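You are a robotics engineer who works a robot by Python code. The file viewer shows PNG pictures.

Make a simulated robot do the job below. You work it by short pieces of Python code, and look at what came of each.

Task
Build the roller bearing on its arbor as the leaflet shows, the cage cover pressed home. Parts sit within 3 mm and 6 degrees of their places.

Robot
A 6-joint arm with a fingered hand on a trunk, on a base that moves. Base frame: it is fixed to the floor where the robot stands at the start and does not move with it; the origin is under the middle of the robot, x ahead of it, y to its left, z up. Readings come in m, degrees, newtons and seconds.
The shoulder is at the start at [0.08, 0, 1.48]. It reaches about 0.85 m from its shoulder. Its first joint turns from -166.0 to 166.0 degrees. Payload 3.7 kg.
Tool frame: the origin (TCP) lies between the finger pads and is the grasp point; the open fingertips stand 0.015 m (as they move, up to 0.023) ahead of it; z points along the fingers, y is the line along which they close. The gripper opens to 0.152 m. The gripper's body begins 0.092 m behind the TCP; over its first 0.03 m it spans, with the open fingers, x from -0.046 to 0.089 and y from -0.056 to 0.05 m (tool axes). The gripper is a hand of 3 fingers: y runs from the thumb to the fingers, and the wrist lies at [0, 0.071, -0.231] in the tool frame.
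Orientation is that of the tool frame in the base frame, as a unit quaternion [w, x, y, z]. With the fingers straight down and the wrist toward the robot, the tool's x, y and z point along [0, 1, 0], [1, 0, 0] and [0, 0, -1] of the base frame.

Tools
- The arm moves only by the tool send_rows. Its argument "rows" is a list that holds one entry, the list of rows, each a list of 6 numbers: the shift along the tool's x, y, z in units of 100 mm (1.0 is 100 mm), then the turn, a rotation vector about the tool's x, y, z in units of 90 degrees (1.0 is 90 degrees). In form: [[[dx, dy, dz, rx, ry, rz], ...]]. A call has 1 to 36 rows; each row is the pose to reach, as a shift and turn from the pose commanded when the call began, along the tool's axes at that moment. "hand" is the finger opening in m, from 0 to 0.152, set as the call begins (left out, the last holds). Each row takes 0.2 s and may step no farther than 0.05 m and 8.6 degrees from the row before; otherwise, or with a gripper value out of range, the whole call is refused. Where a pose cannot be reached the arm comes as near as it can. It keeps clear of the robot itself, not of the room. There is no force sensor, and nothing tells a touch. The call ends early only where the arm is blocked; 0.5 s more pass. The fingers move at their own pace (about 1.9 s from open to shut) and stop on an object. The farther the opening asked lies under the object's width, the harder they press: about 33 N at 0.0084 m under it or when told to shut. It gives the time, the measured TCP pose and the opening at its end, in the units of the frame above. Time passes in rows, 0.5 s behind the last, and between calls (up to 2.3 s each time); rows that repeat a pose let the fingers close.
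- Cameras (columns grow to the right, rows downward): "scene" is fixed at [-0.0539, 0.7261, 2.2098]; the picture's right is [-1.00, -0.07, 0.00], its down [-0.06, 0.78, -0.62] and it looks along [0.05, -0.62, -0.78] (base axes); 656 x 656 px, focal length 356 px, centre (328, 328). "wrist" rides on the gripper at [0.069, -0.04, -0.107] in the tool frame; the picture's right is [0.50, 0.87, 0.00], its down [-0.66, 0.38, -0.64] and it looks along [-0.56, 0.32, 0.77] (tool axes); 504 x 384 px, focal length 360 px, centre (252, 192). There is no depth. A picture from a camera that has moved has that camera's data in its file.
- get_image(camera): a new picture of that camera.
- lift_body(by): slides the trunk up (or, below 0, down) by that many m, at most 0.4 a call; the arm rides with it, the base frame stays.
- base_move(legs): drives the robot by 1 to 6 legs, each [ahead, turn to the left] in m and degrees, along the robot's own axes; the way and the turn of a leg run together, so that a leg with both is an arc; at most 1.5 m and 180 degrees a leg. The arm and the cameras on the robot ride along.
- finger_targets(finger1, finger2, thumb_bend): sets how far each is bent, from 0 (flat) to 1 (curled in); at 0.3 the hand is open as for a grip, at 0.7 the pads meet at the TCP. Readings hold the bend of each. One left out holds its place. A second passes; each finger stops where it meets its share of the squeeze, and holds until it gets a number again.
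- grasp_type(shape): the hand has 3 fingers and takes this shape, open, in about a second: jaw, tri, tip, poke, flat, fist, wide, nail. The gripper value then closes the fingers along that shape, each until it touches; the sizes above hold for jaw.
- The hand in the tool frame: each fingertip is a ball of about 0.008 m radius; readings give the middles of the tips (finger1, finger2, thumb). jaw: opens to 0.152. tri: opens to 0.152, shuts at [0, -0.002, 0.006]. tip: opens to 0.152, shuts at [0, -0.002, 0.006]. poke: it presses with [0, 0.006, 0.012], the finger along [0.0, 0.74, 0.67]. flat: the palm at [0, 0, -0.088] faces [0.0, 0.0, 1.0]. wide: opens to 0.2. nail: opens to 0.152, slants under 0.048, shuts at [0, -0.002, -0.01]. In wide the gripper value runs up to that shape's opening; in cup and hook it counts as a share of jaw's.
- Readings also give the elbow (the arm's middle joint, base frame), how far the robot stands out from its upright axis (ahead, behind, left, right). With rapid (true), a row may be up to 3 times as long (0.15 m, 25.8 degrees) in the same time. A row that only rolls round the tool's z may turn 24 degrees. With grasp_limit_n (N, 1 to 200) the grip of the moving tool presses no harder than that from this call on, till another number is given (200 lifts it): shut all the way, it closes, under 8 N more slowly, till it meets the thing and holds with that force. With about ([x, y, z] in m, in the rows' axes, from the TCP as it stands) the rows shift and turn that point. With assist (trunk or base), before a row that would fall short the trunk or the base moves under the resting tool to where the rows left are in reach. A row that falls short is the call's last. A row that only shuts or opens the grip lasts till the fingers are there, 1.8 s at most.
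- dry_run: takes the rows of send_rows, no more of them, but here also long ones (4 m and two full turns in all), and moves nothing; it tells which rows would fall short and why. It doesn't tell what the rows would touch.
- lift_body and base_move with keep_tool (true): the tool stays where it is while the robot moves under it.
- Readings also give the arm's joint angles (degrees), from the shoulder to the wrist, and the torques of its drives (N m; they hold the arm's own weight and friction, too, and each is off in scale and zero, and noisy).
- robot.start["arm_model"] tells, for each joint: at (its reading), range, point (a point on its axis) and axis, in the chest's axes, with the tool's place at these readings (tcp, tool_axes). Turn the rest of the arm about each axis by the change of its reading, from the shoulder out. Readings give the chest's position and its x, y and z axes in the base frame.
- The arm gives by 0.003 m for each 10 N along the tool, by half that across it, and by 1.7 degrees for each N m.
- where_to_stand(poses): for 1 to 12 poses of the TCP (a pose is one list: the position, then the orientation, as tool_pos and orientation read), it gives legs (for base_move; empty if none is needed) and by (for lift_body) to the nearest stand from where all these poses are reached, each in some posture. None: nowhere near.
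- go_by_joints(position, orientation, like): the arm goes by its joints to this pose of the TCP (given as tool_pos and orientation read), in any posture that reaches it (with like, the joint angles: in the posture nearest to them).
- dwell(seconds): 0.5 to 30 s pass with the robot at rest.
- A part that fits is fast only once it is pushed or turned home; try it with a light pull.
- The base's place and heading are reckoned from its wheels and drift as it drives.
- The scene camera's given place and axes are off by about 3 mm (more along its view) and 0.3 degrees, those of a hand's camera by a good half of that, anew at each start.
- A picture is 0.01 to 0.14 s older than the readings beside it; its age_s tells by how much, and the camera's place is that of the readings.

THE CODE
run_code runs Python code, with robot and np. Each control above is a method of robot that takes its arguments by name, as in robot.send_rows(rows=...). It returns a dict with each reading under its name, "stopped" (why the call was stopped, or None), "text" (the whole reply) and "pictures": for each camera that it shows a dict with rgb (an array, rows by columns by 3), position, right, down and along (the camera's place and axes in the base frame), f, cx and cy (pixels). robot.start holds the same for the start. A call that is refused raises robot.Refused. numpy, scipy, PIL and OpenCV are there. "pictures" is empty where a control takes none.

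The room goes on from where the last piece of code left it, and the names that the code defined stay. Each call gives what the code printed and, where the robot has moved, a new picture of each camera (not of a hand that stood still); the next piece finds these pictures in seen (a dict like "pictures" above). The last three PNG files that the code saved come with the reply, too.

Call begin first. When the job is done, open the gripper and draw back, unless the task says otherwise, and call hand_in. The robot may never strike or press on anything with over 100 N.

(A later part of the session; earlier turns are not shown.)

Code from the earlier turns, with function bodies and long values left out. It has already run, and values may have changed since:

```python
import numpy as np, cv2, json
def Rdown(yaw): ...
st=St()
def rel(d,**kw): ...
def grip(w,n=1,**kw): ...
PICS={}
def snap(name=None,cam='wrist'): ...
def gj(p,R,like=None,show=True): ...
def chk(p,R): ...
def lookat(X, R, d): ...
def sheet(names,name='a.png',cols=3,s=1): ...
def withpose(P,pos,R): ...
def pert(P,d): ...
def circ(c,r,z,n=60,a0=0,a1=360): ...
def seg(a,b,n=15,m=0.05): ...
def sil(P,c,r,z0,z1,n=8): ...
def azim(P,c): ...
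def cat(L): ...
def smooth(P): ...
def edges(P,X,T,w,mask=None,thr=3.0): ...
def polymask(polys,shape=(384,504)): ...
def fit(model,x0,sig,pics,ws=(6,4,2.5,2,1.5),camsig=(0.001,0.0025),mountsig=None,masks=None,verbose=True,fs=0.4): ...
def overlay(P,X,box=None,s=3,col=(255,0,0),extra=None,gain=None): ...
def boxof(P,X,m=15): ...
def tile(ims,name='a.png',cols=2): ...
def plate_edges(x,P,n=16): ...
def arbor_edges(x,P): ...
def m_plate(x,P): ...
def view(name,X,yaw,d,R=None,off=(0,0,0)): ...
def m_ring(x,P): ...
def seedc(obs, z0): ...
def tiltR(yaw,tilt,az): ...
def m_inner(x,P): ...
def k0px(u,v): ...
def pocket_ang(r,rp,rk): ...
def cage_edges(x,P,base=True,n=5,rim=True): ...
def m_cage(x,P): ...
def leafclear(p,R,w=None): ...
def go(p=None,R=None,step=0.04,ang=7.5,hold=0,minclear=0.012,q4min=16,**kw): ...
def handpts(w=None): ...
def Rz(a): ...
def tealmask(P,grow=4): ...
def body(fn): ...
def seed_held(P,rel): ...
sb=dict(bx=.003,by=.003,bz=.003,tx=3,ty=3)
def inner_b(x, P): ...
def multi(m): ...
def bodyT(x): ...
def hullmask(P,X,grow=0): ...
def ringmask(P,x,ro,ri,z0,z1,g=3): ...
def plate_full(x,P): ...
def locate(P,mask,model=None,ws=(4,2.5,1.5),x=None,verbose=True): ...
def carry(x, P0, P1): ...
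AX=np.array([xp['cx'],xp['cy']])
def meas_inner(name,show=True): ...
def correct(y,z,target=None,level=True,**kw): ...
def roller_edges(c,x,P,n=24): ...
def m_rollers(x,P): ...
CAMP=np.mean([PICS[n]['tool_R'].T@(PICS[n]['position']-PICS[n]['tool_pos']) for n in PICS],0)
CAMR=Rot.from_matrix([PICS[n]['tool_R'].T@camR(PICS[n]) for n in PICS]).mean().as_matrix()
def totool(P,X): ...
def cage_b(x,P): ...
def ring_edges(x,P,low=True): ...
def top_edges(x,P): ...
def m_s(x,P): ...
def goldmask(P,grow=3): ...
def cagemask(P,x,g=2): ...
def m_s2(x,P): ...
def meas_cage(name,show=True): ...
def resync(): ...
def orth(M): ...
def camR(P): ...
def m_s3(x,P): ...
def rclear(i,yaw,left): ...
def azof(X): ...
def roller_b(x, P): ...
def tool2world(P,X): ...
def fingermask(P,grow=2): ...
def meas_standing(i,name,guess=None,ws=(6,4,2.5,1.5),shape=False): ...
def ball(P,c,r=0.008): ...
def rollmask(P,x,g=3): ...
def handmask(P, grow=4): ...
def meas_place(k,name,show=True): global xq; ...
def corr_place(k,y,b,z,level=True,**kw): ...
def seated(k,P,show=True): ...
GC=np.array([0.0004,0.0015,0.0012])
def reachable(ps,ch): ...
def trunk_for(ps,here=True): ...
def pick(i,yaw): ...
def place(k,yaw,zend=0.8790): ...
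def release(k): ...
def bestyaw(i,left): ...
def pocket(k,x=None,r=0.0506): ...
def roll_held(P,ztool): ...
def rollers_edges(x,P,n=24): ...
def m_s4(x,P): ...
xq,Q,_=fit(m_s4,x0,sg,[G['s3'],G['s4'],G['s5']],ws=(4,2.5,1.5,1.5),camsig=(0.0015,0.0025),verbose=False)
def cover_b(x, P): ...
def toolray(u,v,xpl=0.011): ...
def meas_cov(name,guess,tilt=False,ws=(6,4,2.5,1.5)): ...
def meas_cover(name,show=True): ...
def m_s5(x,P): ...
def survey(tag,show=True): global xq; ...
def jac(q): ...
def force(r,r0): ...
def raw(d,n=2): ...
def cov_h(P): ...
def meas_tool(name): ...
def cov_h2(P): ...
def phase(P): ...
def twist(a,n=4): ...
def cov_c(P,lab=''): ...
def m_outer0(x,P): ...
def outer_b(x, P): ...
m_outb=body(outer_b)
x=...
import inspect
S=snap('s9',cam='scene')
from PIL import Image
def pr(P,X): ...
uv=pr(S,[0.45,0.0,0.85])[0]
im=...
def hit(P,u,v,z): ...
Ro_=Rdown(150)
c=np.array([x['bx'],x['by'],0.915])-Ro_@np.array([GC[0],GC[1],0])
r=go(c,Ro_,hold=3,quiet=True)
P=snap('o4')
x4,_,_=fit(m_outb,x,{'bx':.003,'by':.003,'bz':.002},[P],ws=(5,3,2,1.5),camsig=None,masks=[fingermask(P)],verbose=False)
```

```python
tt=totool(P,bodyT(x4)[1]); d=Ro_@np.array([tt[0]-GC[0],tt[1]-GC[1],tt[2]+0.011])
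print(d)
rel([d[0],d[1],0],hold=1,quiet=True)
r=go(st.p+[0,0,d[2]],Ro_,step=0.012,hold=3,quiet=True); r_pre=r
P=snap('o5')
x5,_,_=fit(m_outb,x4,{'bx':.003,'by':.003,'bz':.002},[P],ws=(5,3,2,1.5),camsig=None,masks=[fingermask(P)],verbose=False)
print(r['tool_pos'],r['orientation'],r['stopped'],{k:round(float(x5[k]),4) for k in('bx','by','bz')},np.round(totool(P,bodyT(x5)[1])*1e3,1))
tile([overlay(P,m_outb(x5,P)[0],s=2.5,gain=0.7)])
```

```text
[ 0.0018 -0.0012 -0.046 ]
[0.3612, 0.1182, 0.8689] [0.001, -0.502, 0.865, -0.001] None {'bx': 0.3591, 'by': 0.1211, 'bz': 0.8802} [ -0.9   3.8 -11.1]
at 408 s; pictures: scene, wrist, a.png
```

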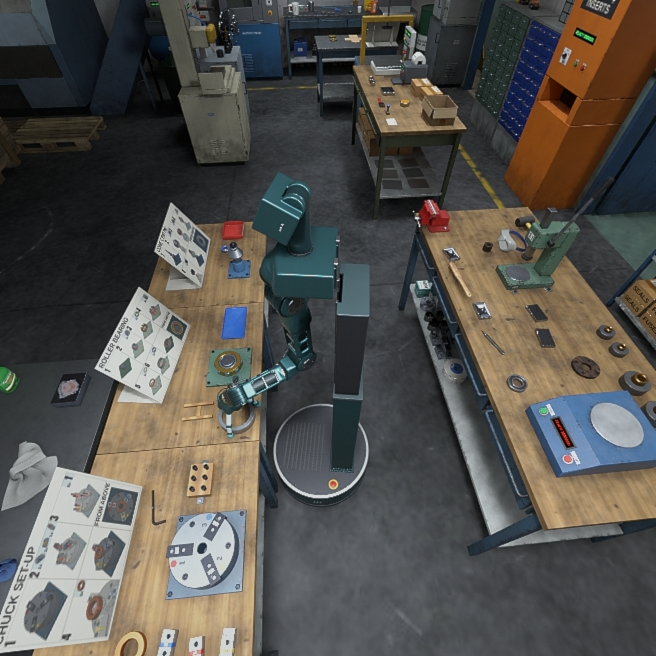

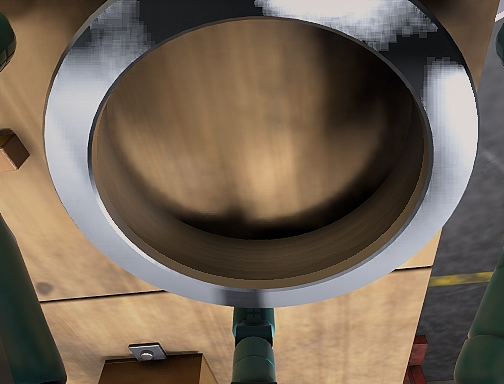

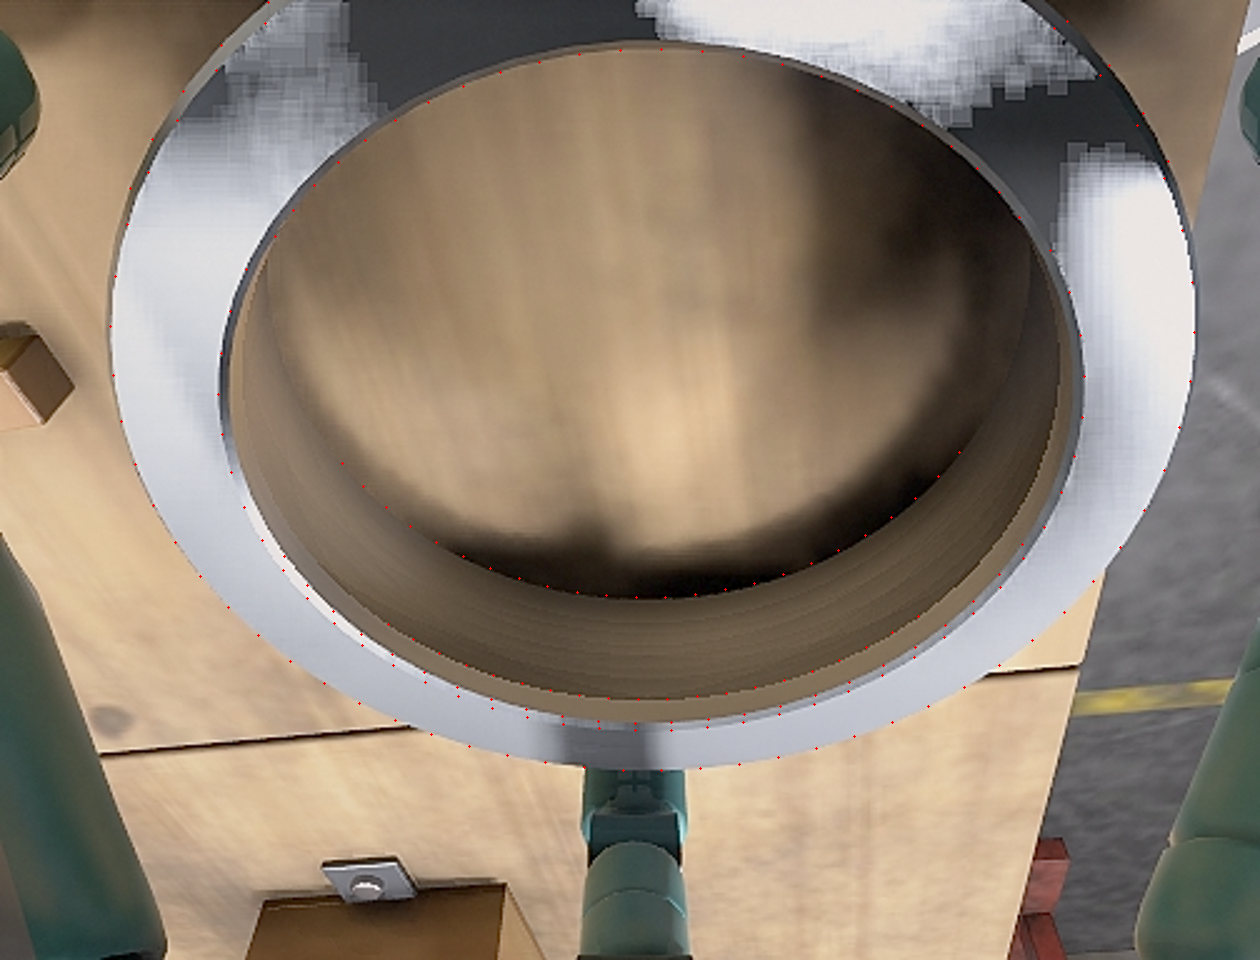

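```python
tt=totool(P,bodyT(x5)[1]); d=Ro_@np.array([tt[0]-GC[0],tt[1]-GC[1],0])
r=rel(d,hold=2,quiet=True); r_pre=r
P=snap('o6')
x6,_,_=fit(m_outb,x5,{'bx':.003,'by':.003,'bz':.002},[P],ws=(5,3,2,1.5),camsig=None,masks=[fingermask(P)],verbose=False)
print(r['tool_pos'],np.round(totool(P,bodyT(x6)[1])*1e3,1))
r=grip(0.0,2,grasp_limit_n=200)
r=robot.dwell(seconds=1.0); st.last=r
print(r['text'])
P=snap('o7')
x7,_,_=fit(m_outb,x6,sb,[P],ws=(5,3,2,1.5),camsig=None,masks=[fingermask(P)],verbose=False)
print({k:round(float(x7[k]),4) for k in sb},np.round(totool(P,bodyT(x7)[1])*1e3,1), force(r,r_pre))
tile([overlay(P,m_outb(x7,P)[0],s=2.5,gain=0.7)])
```

```text
[0.3595, 0.1213, 0.8694] [  0.5   1.6 -11.2]
t 410.2 pos [0.3596 0.1212 0.8695] err mm [-0.5 -1.   0.5] rot err [-0.08 -0.31  0.26] open 0.1378 q [-41.4, -10.4, 0.0, 106.2, -38.1, -82.5, -108.2]  
time_s: 411.2
tool_pos: [0.3596, 0.1212, 0.8695]
orientation: [0.002, -0.502, 0.865, -0.002]
opening: 0.1374
shape: wide
bend: [0.34, 0.33, 0.34]
fingertips: [[0.066, 0.0378, 0.0059], [-0.0686, 0.0392, 0.006], [0.0004, -0.0755, 0.0068]]
joint angles: [-41.4, -10.4, 0.0, 106.2, -38.1, -82.5, -108.2]
joint torques: [-0.46, 4.42, -0.32, 5.08, -0.56, 0.26, -0.08]
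elbow: [0.1012, -0.0171, 1.1072]
trunk travel left (down, up): [-0.812, 0.028]
robot x, y, heading: [0.0396, -0.001, -0.0]
stands out: [0.4, 0.268, 0.304, 0.304]
chest position: [0.0405, -0.0015, 1.4477]
chest axes: [[1.0, 0.0002, 0.0001], [-0.0002, 1.0, 0.0], [-0.0001, 0.0, 1.0]]
{'bx': 0.3591, 'by': 0.1205, 'bz': 0.8806, 'tx': 0.6913, 'ty': 0.2827} [  0.9   1.2 -10.9] [ 0.356   0.0984 -0.3128]
at 411 s; pictures: scene, wrist, a.png
```

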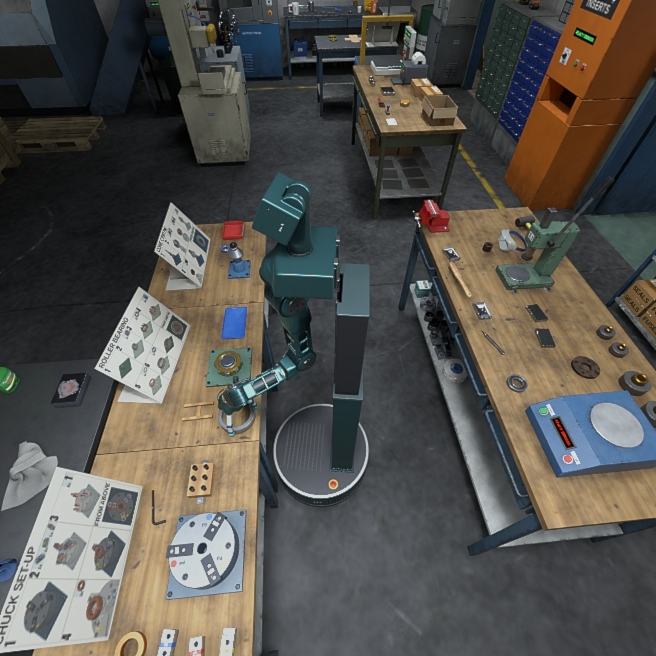

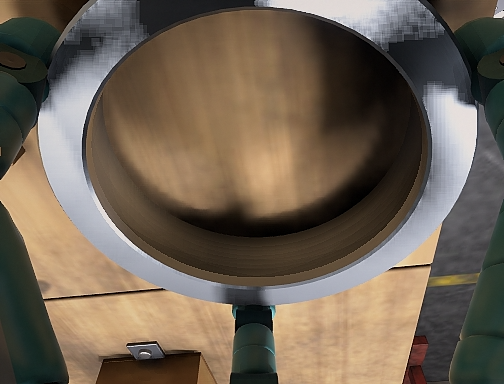

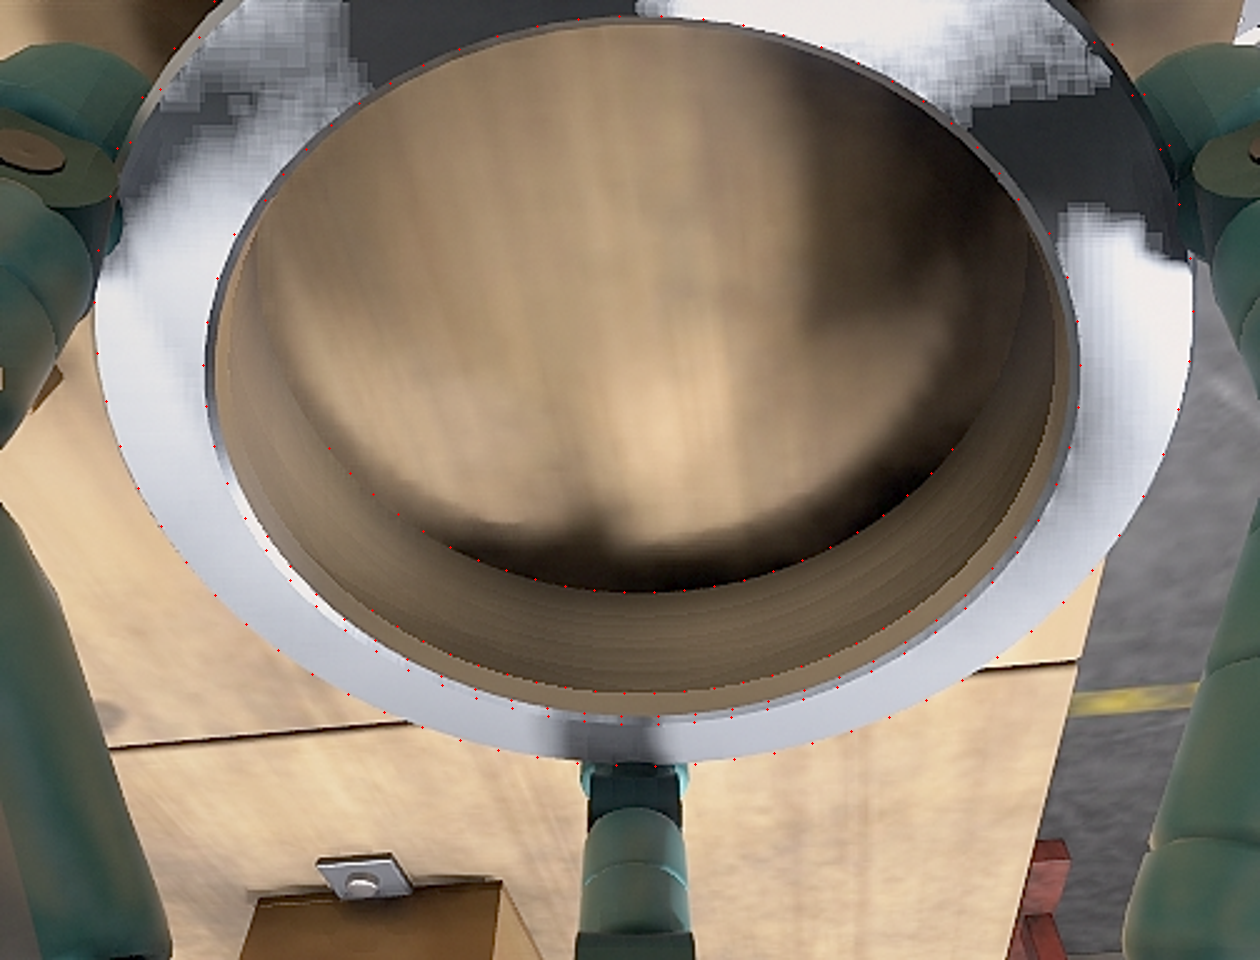

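```python
r_g=r; ho={'x':x7,'P':P}
FMo=fingermask(P,3)
def meas_o(name,show=True):
    P=snap(name); xx=carry(ho['x'],ho['P'],P)
    xx,_,_=fit(m_outb,xx,sb,[P],ws=(5,3,2,1.5),camsig=None,masks=[FMo],verbose=False); ho.update(x=xx,P=P)
    print(name,{k:round(float(xx[k]),4) for k in sb},'in tool',np.round(totool(P,bodyT(xx)[1])*1e3,1))
    if show: tile([overlay(P,m_outb(xx,P)[0],s=2.5,gain=0.7)])
    return xx
r=go(st.p+[0,0,0.012],Ro_,step=0.003,hold=2,quiet=True); print(r['tool_pos'],r['opening'],force(r,r_g))
meas_o('o8',False)
r=robot.dwell(seconds=3.0); st.last=r; print(r['tool_pos'],r['orientation'],r['opening'],force(r,r_g))
_=meas_o('o9')
```

```text
[0.36, 0.1218, 0.8805] 0.1374 [ 0.1852  0.0088 11.9338]
o8 {'bx': 0.3595, 'by': 0.1216, 'bz': 0.8917, 'tx': 0.8297, 'ty': 0.3914} in tool [  0.9   1.2 -10.5]
[0.3602, 0.1219, 0.8802] [0.0, -0.502, 0.865, -0.001] 0.137 [-1.1772  0.4043 14.6089]
o9 {'bx': 0.3596, 'by': 0.1217, 'bz': 0.8916, 'tx': 0.793, 'ty': 0.1839} in tool [  1.    1.3 -10.6]
at 416 s; pictures: scene, wrist, a.png
```

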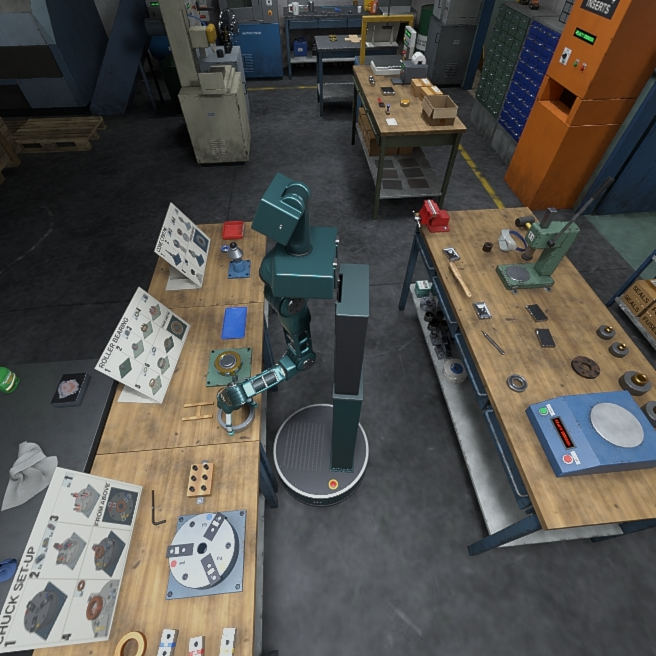

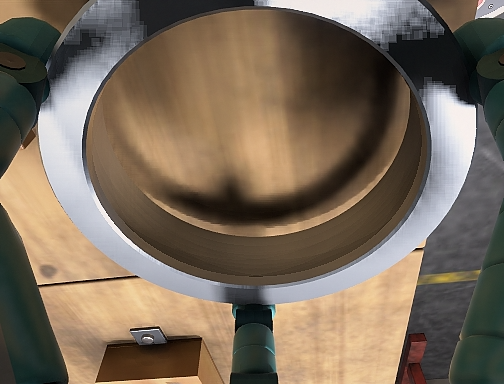

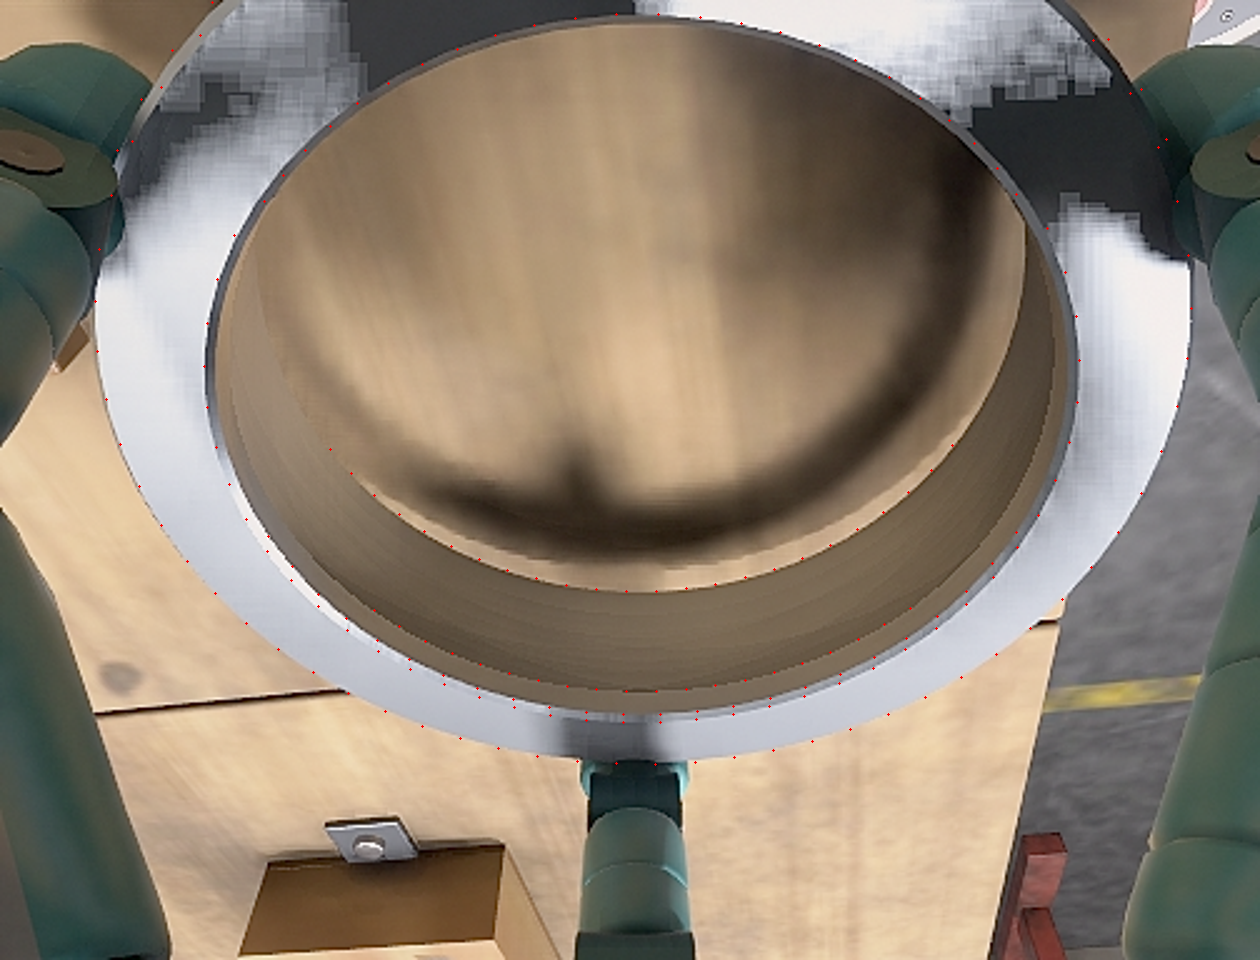

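```python
ho['x0']=dict(x7); ho['P0']=PICS['o7']
r=go([st.p[0],st.p[1],0.948],Ro_,step=0.01,hold=1,quiet=True)
meas_o('o10',False)
R2=Rdown(120); OX=AX+np.array([0.0004,-0.0006])
tt=totool(ho['P'],bodyT(ho['x'])[1])
r=go(np.r_[OX,0.948]-R2@np.array([tt[0],tt[1],0]),R2,step=0.015,ang=3,hold=4)
print(r['joint angles'],r['chest position'])
_=meas_o('o11')
```

```text
o10 {'bx': 0.358, 'by': 0.1217, 'bz': 0.9593, 'tx': 0.7732, 'ty': 0.3344} in tool [  0.9   1.2 -10.5]
t 423.3 pos [ 0.4526 -0.1157  0.9491] err mm [ 1.6 -1.8  1.1] rot err [-0.14  0.08 -0.09] open 0.137 q [10.2, 2.0, 0.0, 111.1, -29.6, -85.4, -135.2]  
[10.2, 2.0, 0.0, 111.1, -29.6, -85.4, -135.2] [0.041, 0.0001, 1.4496]
o11 {'bx': 0.4498, 'by': -0.1145, 'bz': 0.9594, 'tx': 0.7116, 'ty': 0.1326} in tool [  0.8   1.1 -10.4]
at 423 s; pictures: scene, wrist, a.png
```

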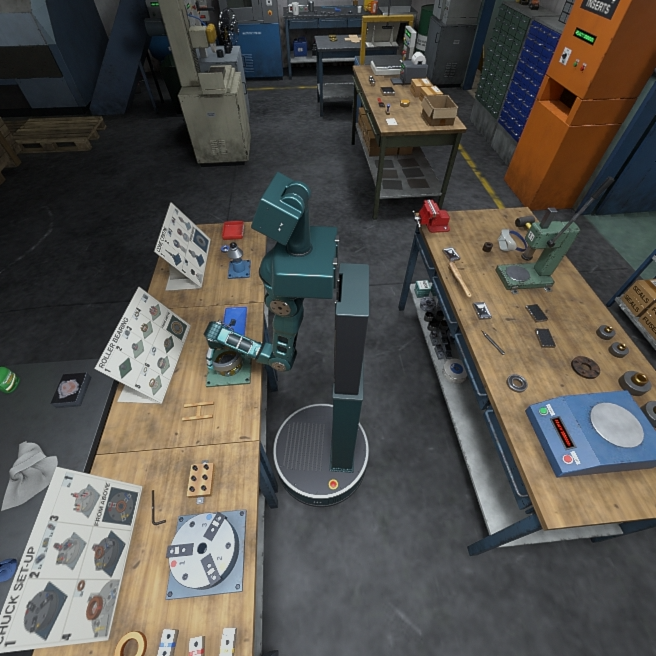

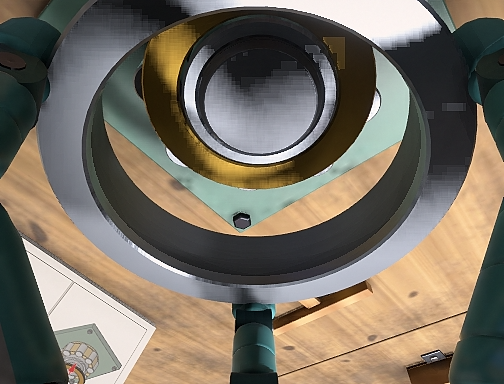

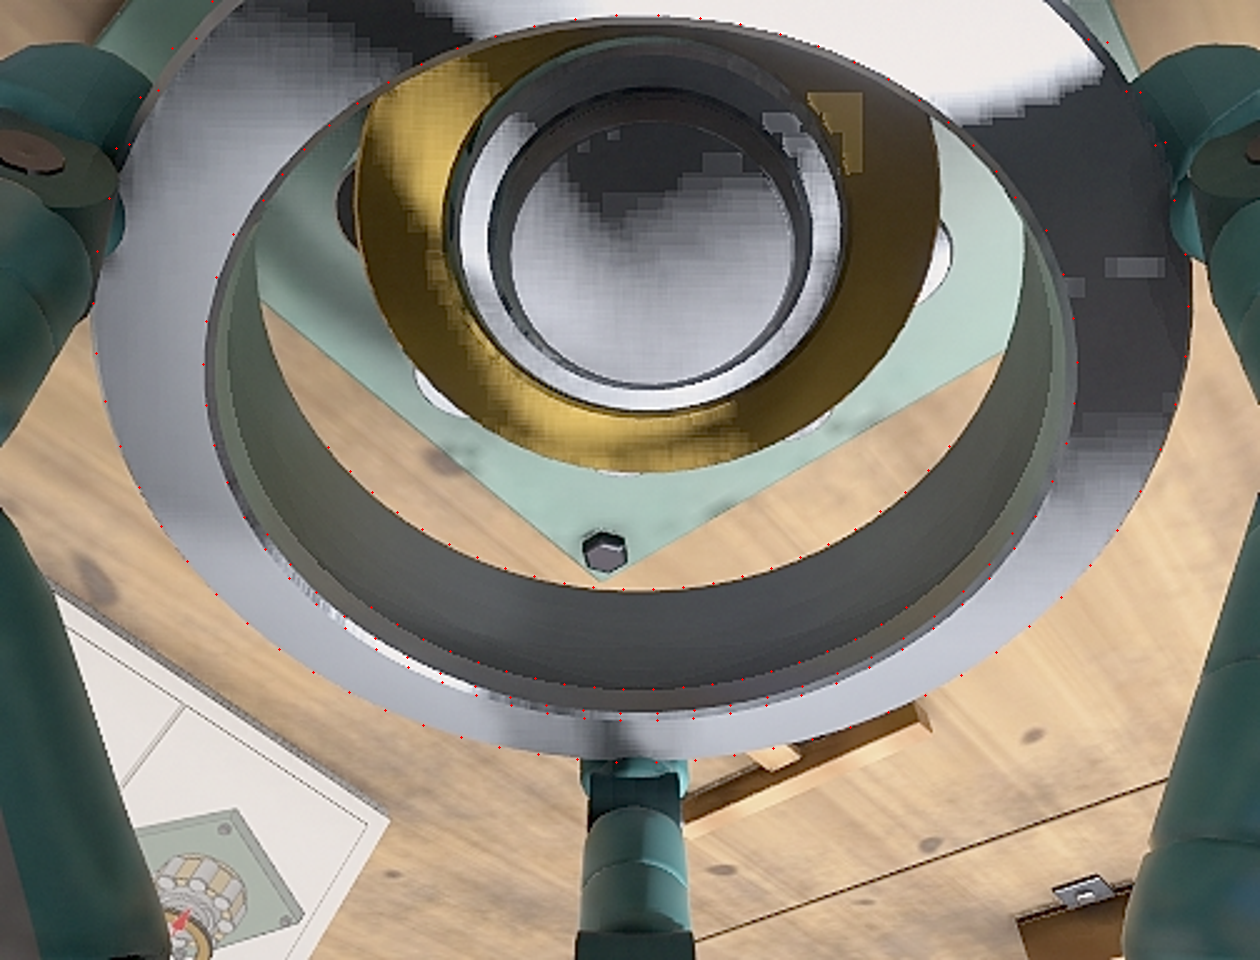

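```python
def meas_outer(name,show=True):
    xx=meas_o(name,False); P=ho['P']
    Rb,t=bodyT(xx); C=lambda r,z: circ((0,0),r,z,48)[0]@Rb.T+t
    g=3
    mk=hullmask(P,np.vstack([C(0.072,-0.04),C(0.072,0)]),g)&~(hullmask(P,C(0.057,0),-g)&hullmask(P,C(0.057,-0.0062),-g)&hullmask(P,C(0.0635,-0.04),-g))
    Q=locate(P,FMo|mk,m_s5,x=xq); y=carry(xx,P,Q)
    print('ring off mm',np.round((np.array([y['bx'],y['by']])-OX)*1e3,2),'top z',round(y['bz'],4),'tilt',round(y['tx'],2),round(y['ty'],2))
    if show:
        X=m_s5(xq,Q)[0]; uv=np.round(pr(Q,X)).astype(int); ok=(uv[:,0]>=0)&(uv[:,0]<504)&(uv[:,1]>=0)&(uv[:,1]<384); X=X[ok]; uv=uv[ok]; X=X[~(FMo|mk)[uv[:,1],uv[:,0]]]
        tile([overlay(Q,X,s=3,gain=0.7,extra=[(m_outb(y,Q)[0],(0,255,0))])],cols=1)
    return y
y=meas_outer('o12',False)
d=OX-np.array([y['bx'],y['by']])
r=go(st.p+[d[0],d[1],0.9365-y['bz']],R2,step=0.006,hold=3); r0=r
y=meas_outer('o13')
```

```text
o12 {'bx': 0.4498, 'by': -0.1145, 'bz': 0.9595, 'tx': 0.6946, 'ty': 0.1321} in tool [  0.8   1.1 -10.4]
cam shift mm [ 1.3728 -0.3409 -1.4049] rot [ 0.0007 -0.1374 -0.0052]
ring off mm [ 1.73 -1.5 ] top z 0.9581 tilt 0.7 -0.01
t 425.2 pos [ 0.4487 -0.1132  0.9277] err mm [-0.6 -0.8  1.3] rot err [-0.14  0.08 -0.09] open 0.137 q [9.9, 0.6, 0.0, 107.9, -30.0, -81.5, -132.6]  
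o13 {'bx': 0.448, 'by': -0.1128, 'bz': 0.9382, 'tx': 0.8033, 'ty': 0.0567} in tool [  0.8   1.1 -10.3]
cam shift mm [-0.1014  0.2606 -2.3215] rot [-0.0472 -0.0992  0.0099]
ring off mm [-1.61  0.74] top z 0.9359 tilt 0.76 -0.04
at 425 s; pictures: scene, wrist, a.png
```

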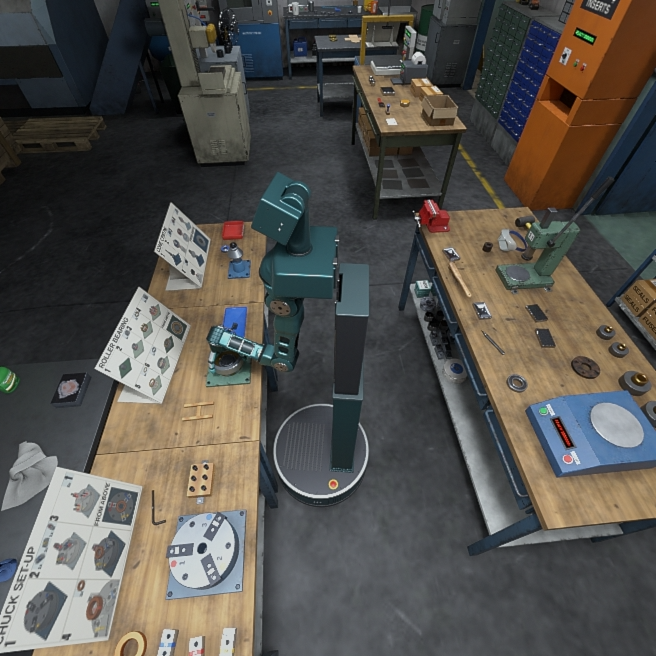

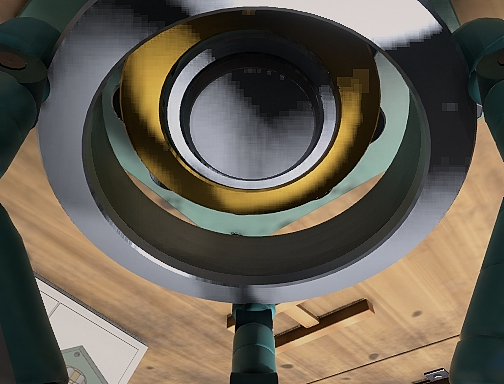

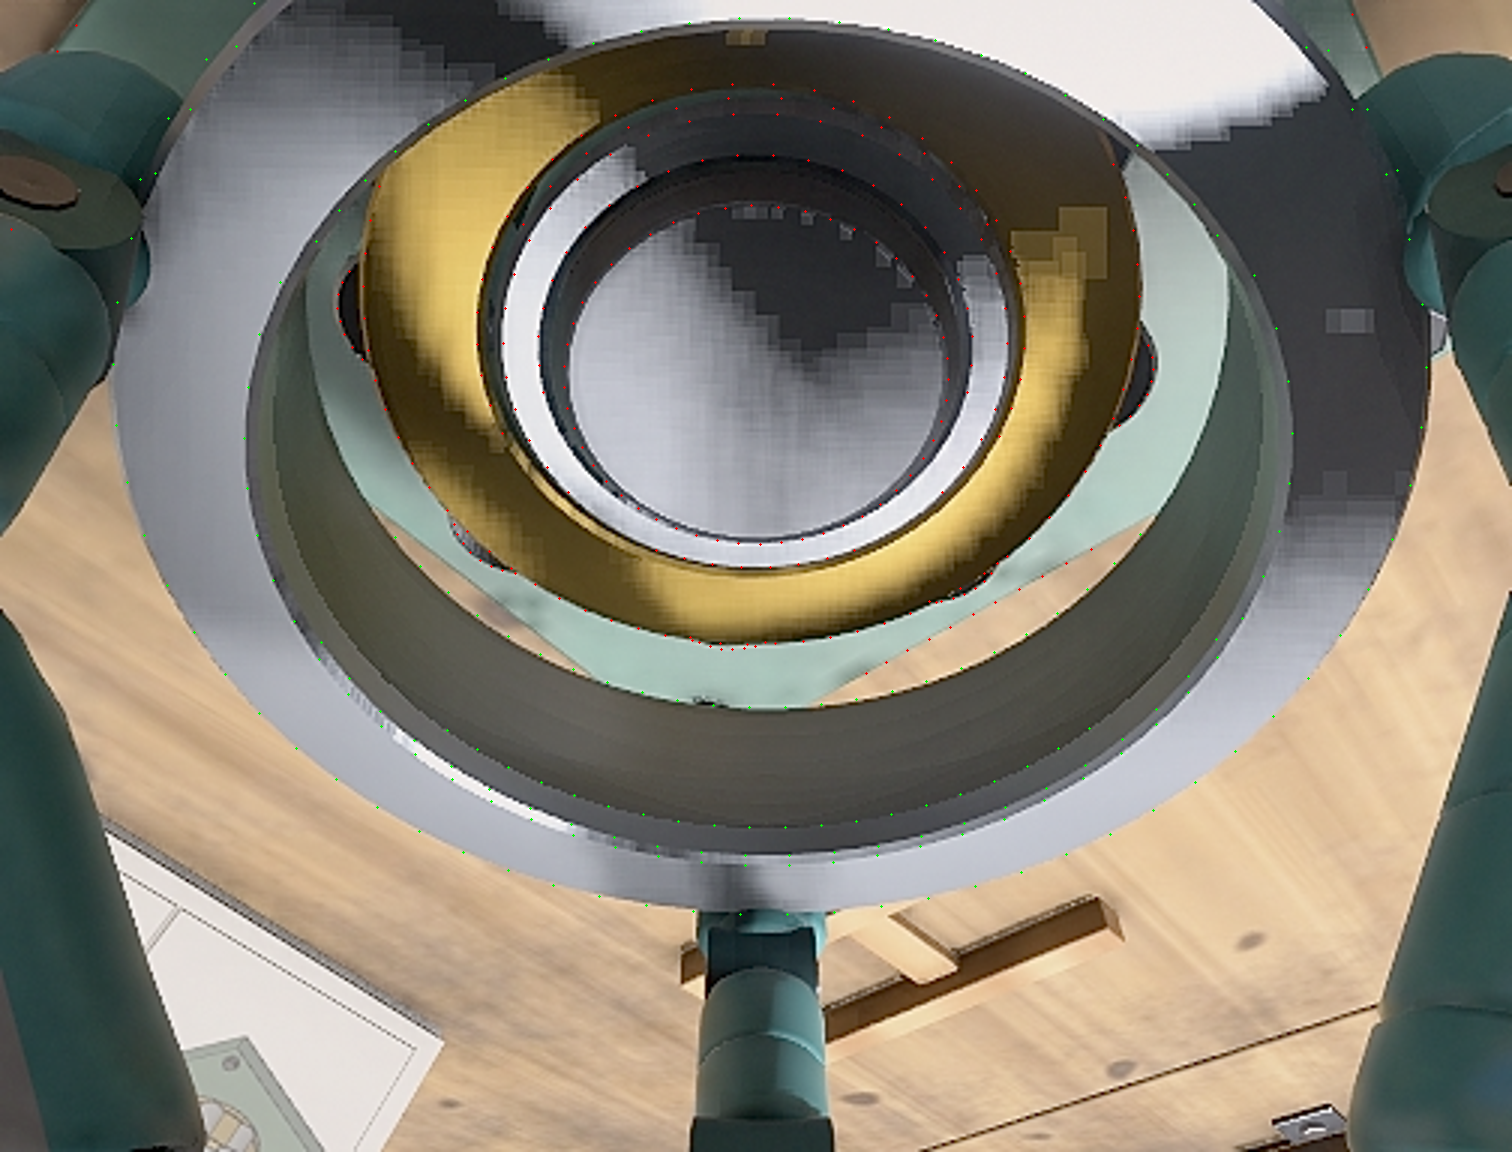

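```python
d=OX-np.array([y['bx'],y['by']])
r=go(st.p+[d[0]*0.8,d[1]*0.8,0.9295-y['bz']],R2,step=0.003,hold=3); r0=r
y=meas_outer('o14')
```

```text
t 426.9 pos [ 0.451  -0.1139  0.9198] err mm [ 0.4 -0.9 -0.1] rot err [-0.14  0.08  0.02] open 0.1371 q [10.0, 0.6, 0.0, 106.5, -30.1, -80.3, -132.0]  
o14 {'bx': 0.4498, 'by': -0.1132, 'bz': 0.9318, 'tx': 0.7154, 'ty': 0.0318} in tool [  0.8   1.2 -10.3]
cam shift mm [-0.3369 -0.0274 -1.7791] rot [-0.0281 -0.0918  0.0425]
ring off mm [-0.13  0.07] top z 0.93 tilt 0.69 -0.06
at 427 s; pictures: scene, wrist, a.png
```

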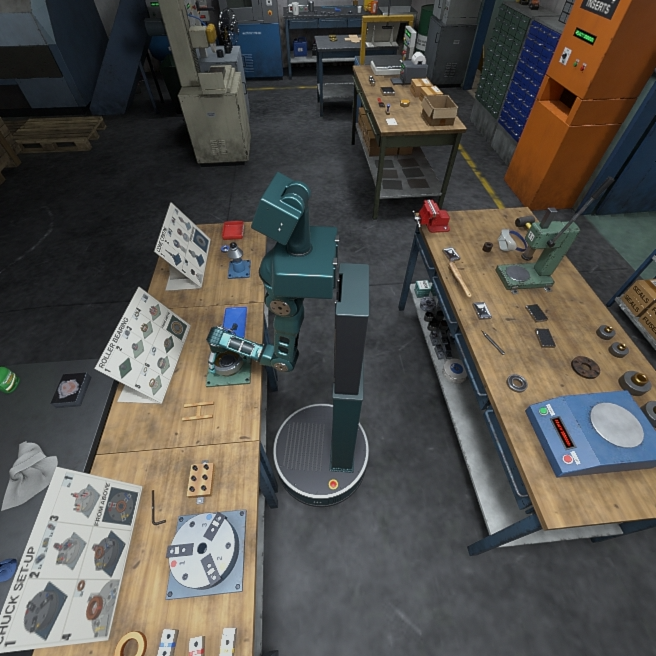

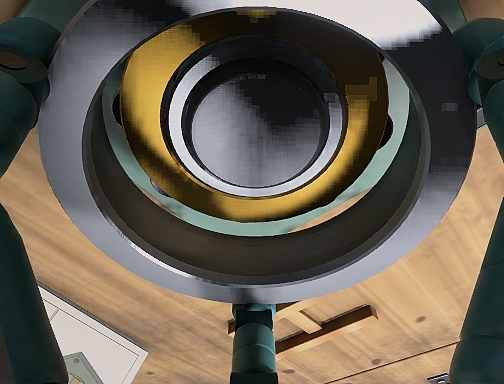

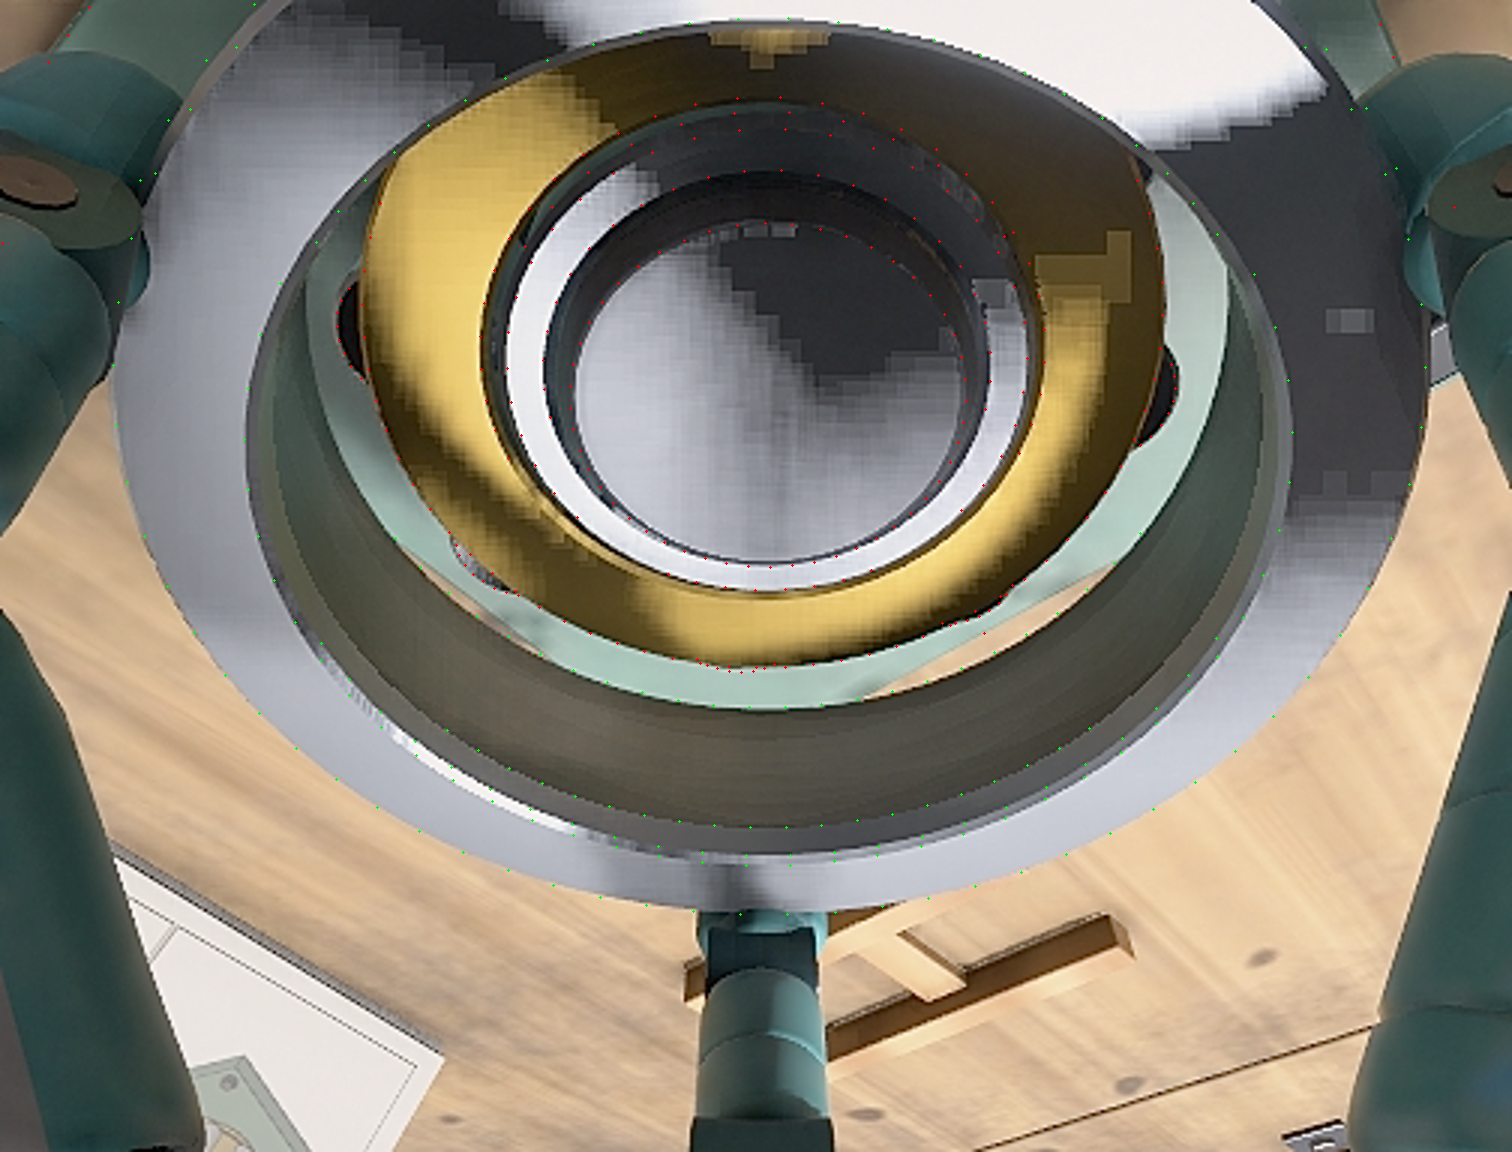

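```python
for i in range(4):
    r=go(st.p+[0,0,-0.0025],R2,step=0.0013,hold=1,quiet=True); F=force(r,r0); print(i,r['tool_pos'],np.round(F,1),r['stopped'])
    if F[2]<-8 or np.hypot(F[0],F[1])>8: break
y=meas_outer('o15')
```

```text
0 [0.4509, -0.1151, 0.9188] [ 0.1 -0.1 -0.5] None
1 [0.4514, -0.1146, 0.9141] [-0.4  0.2  1.4] None
2 [0.4507, -0.1153, 0.9128] [-0.1 -0.   0.2] None
3 [0.4505, -0.1143, 0.9093] [ 0.5 -0.3 -1. ] None
o15 {'bx': 0.4496, 'by': -0.1138, 'bz': 0.9209, 'tx': 0.359, 'ty': -0.0909} in tool [  1.    1.3 -10.4]
cam shift mm [ 0.0951  0.2408 -1.4509] rot [ 0.0298 -0.0367  0.0122]
ring off mm [ 0.07 -0.16] top z 0.9195 tilt 0.39 -0.13
at 431 s; pictures: scene, wrist, a.png
```

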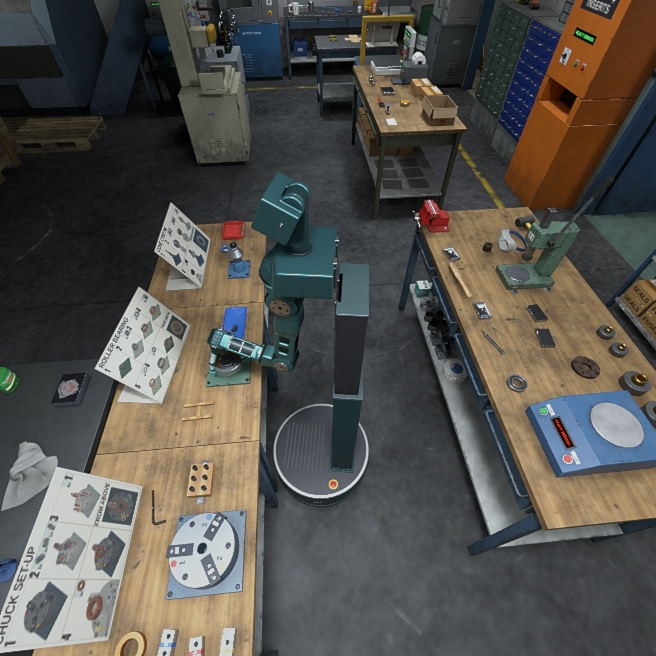

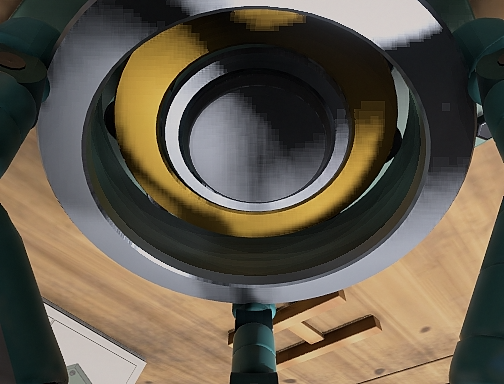

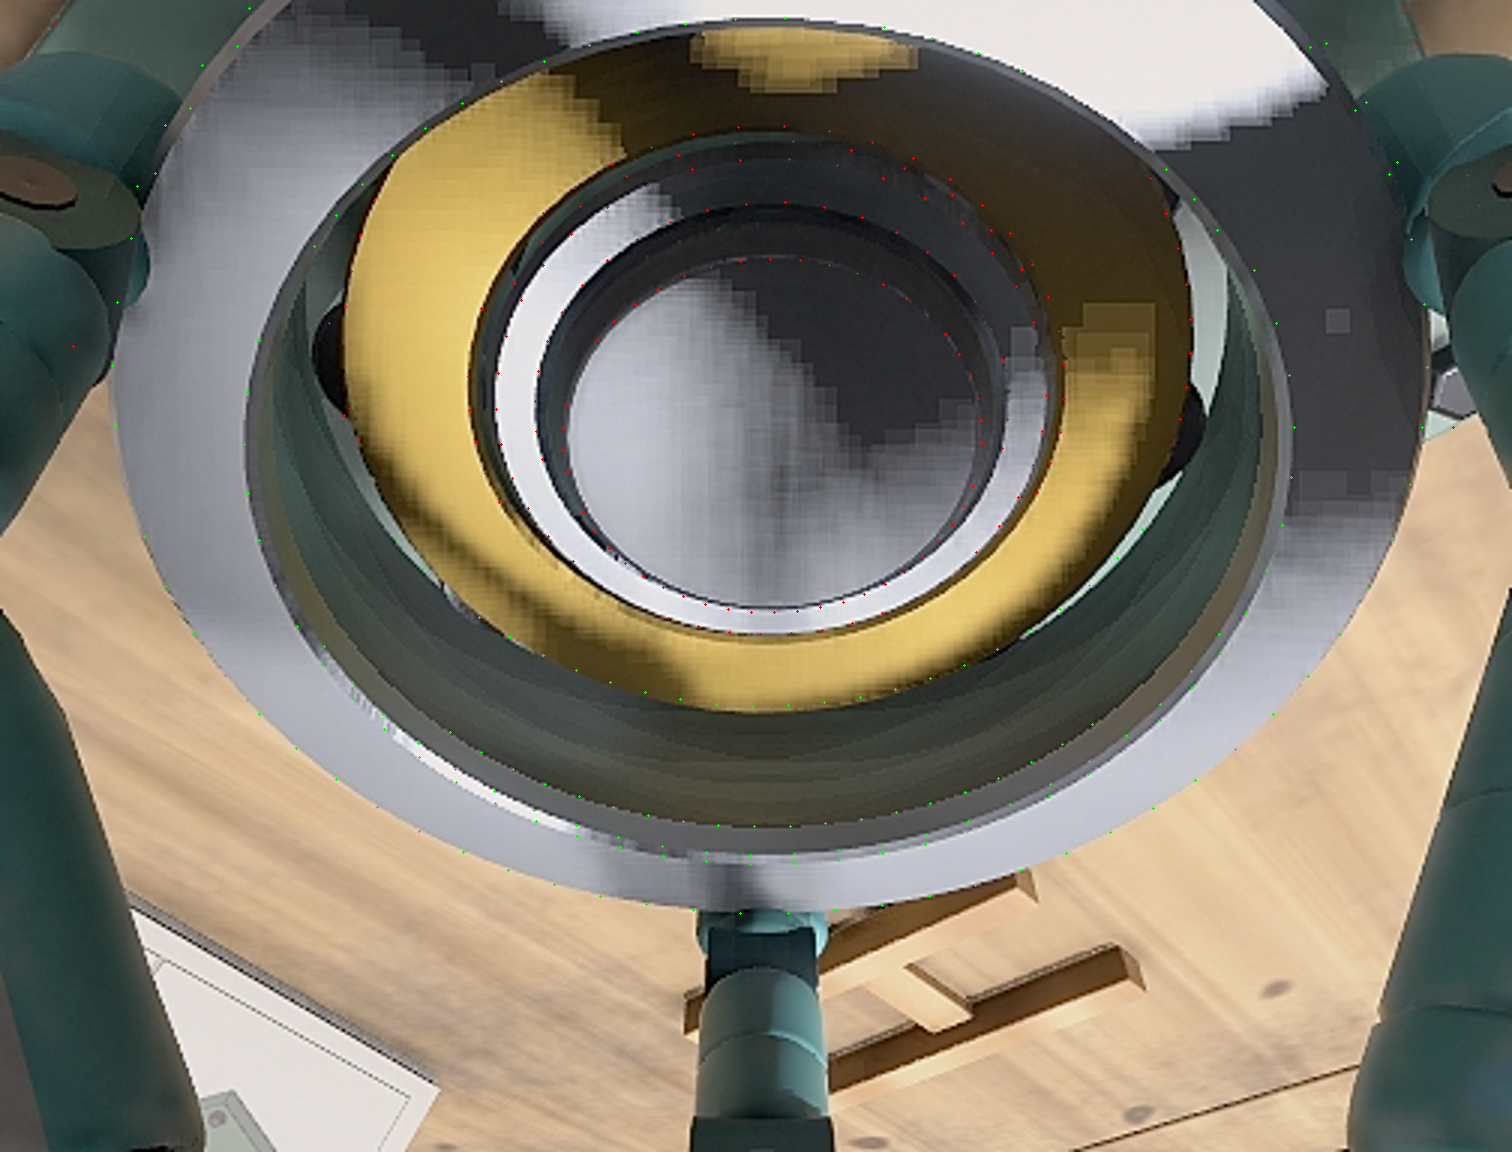

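```python
for i in range(6):
    r=go(st.p+[0,0,-0.003],R2,step=0.0015,hold=1,quiet=True); F=force(r,r0); print(i,r['tool_pos'],np.round(F,1),r['stopped'])
    if F[2]<-8 or np.hypot(F[0],F[1])>8: break
y=meas_outer('o16')
```

```text
0 [0.4503, -0.1138, 0.9079] [-0.6  0.2  0.9] None
1 [0.4506, -0.1139, 0.904] [-0.7  0.9  2.3] None
2 [0.4508, -0.115, 0.9003] [0.9 0.1 0.7] None
3 [0.4504, -0.1141, 0.8973] [-0.   0.4 -0.2] None
4 [0.4494, -0.1157, 0.8938] [-0.2  0.2  0.5] None
5 [0.4498, -0.1147, 0.8916] [-0.1  0.2 -0.1] None
o16 {'bx': 0.4495, 'by': -0.1142, 'bz': 0.9031, 'tx': 0.3986, 'ty': 0.3544} in tool [  0.8   0.7 -10.5]
cam shift mm [ 0.0057  0.5094 -1.9782] rot [-0.0206 -0.0254  0.0065]
ring off mm [-0.07 -0.41] top z 0.9011 tilt 0.38 0.33
at 438 s; pictures: scene, wrist, a.png
```

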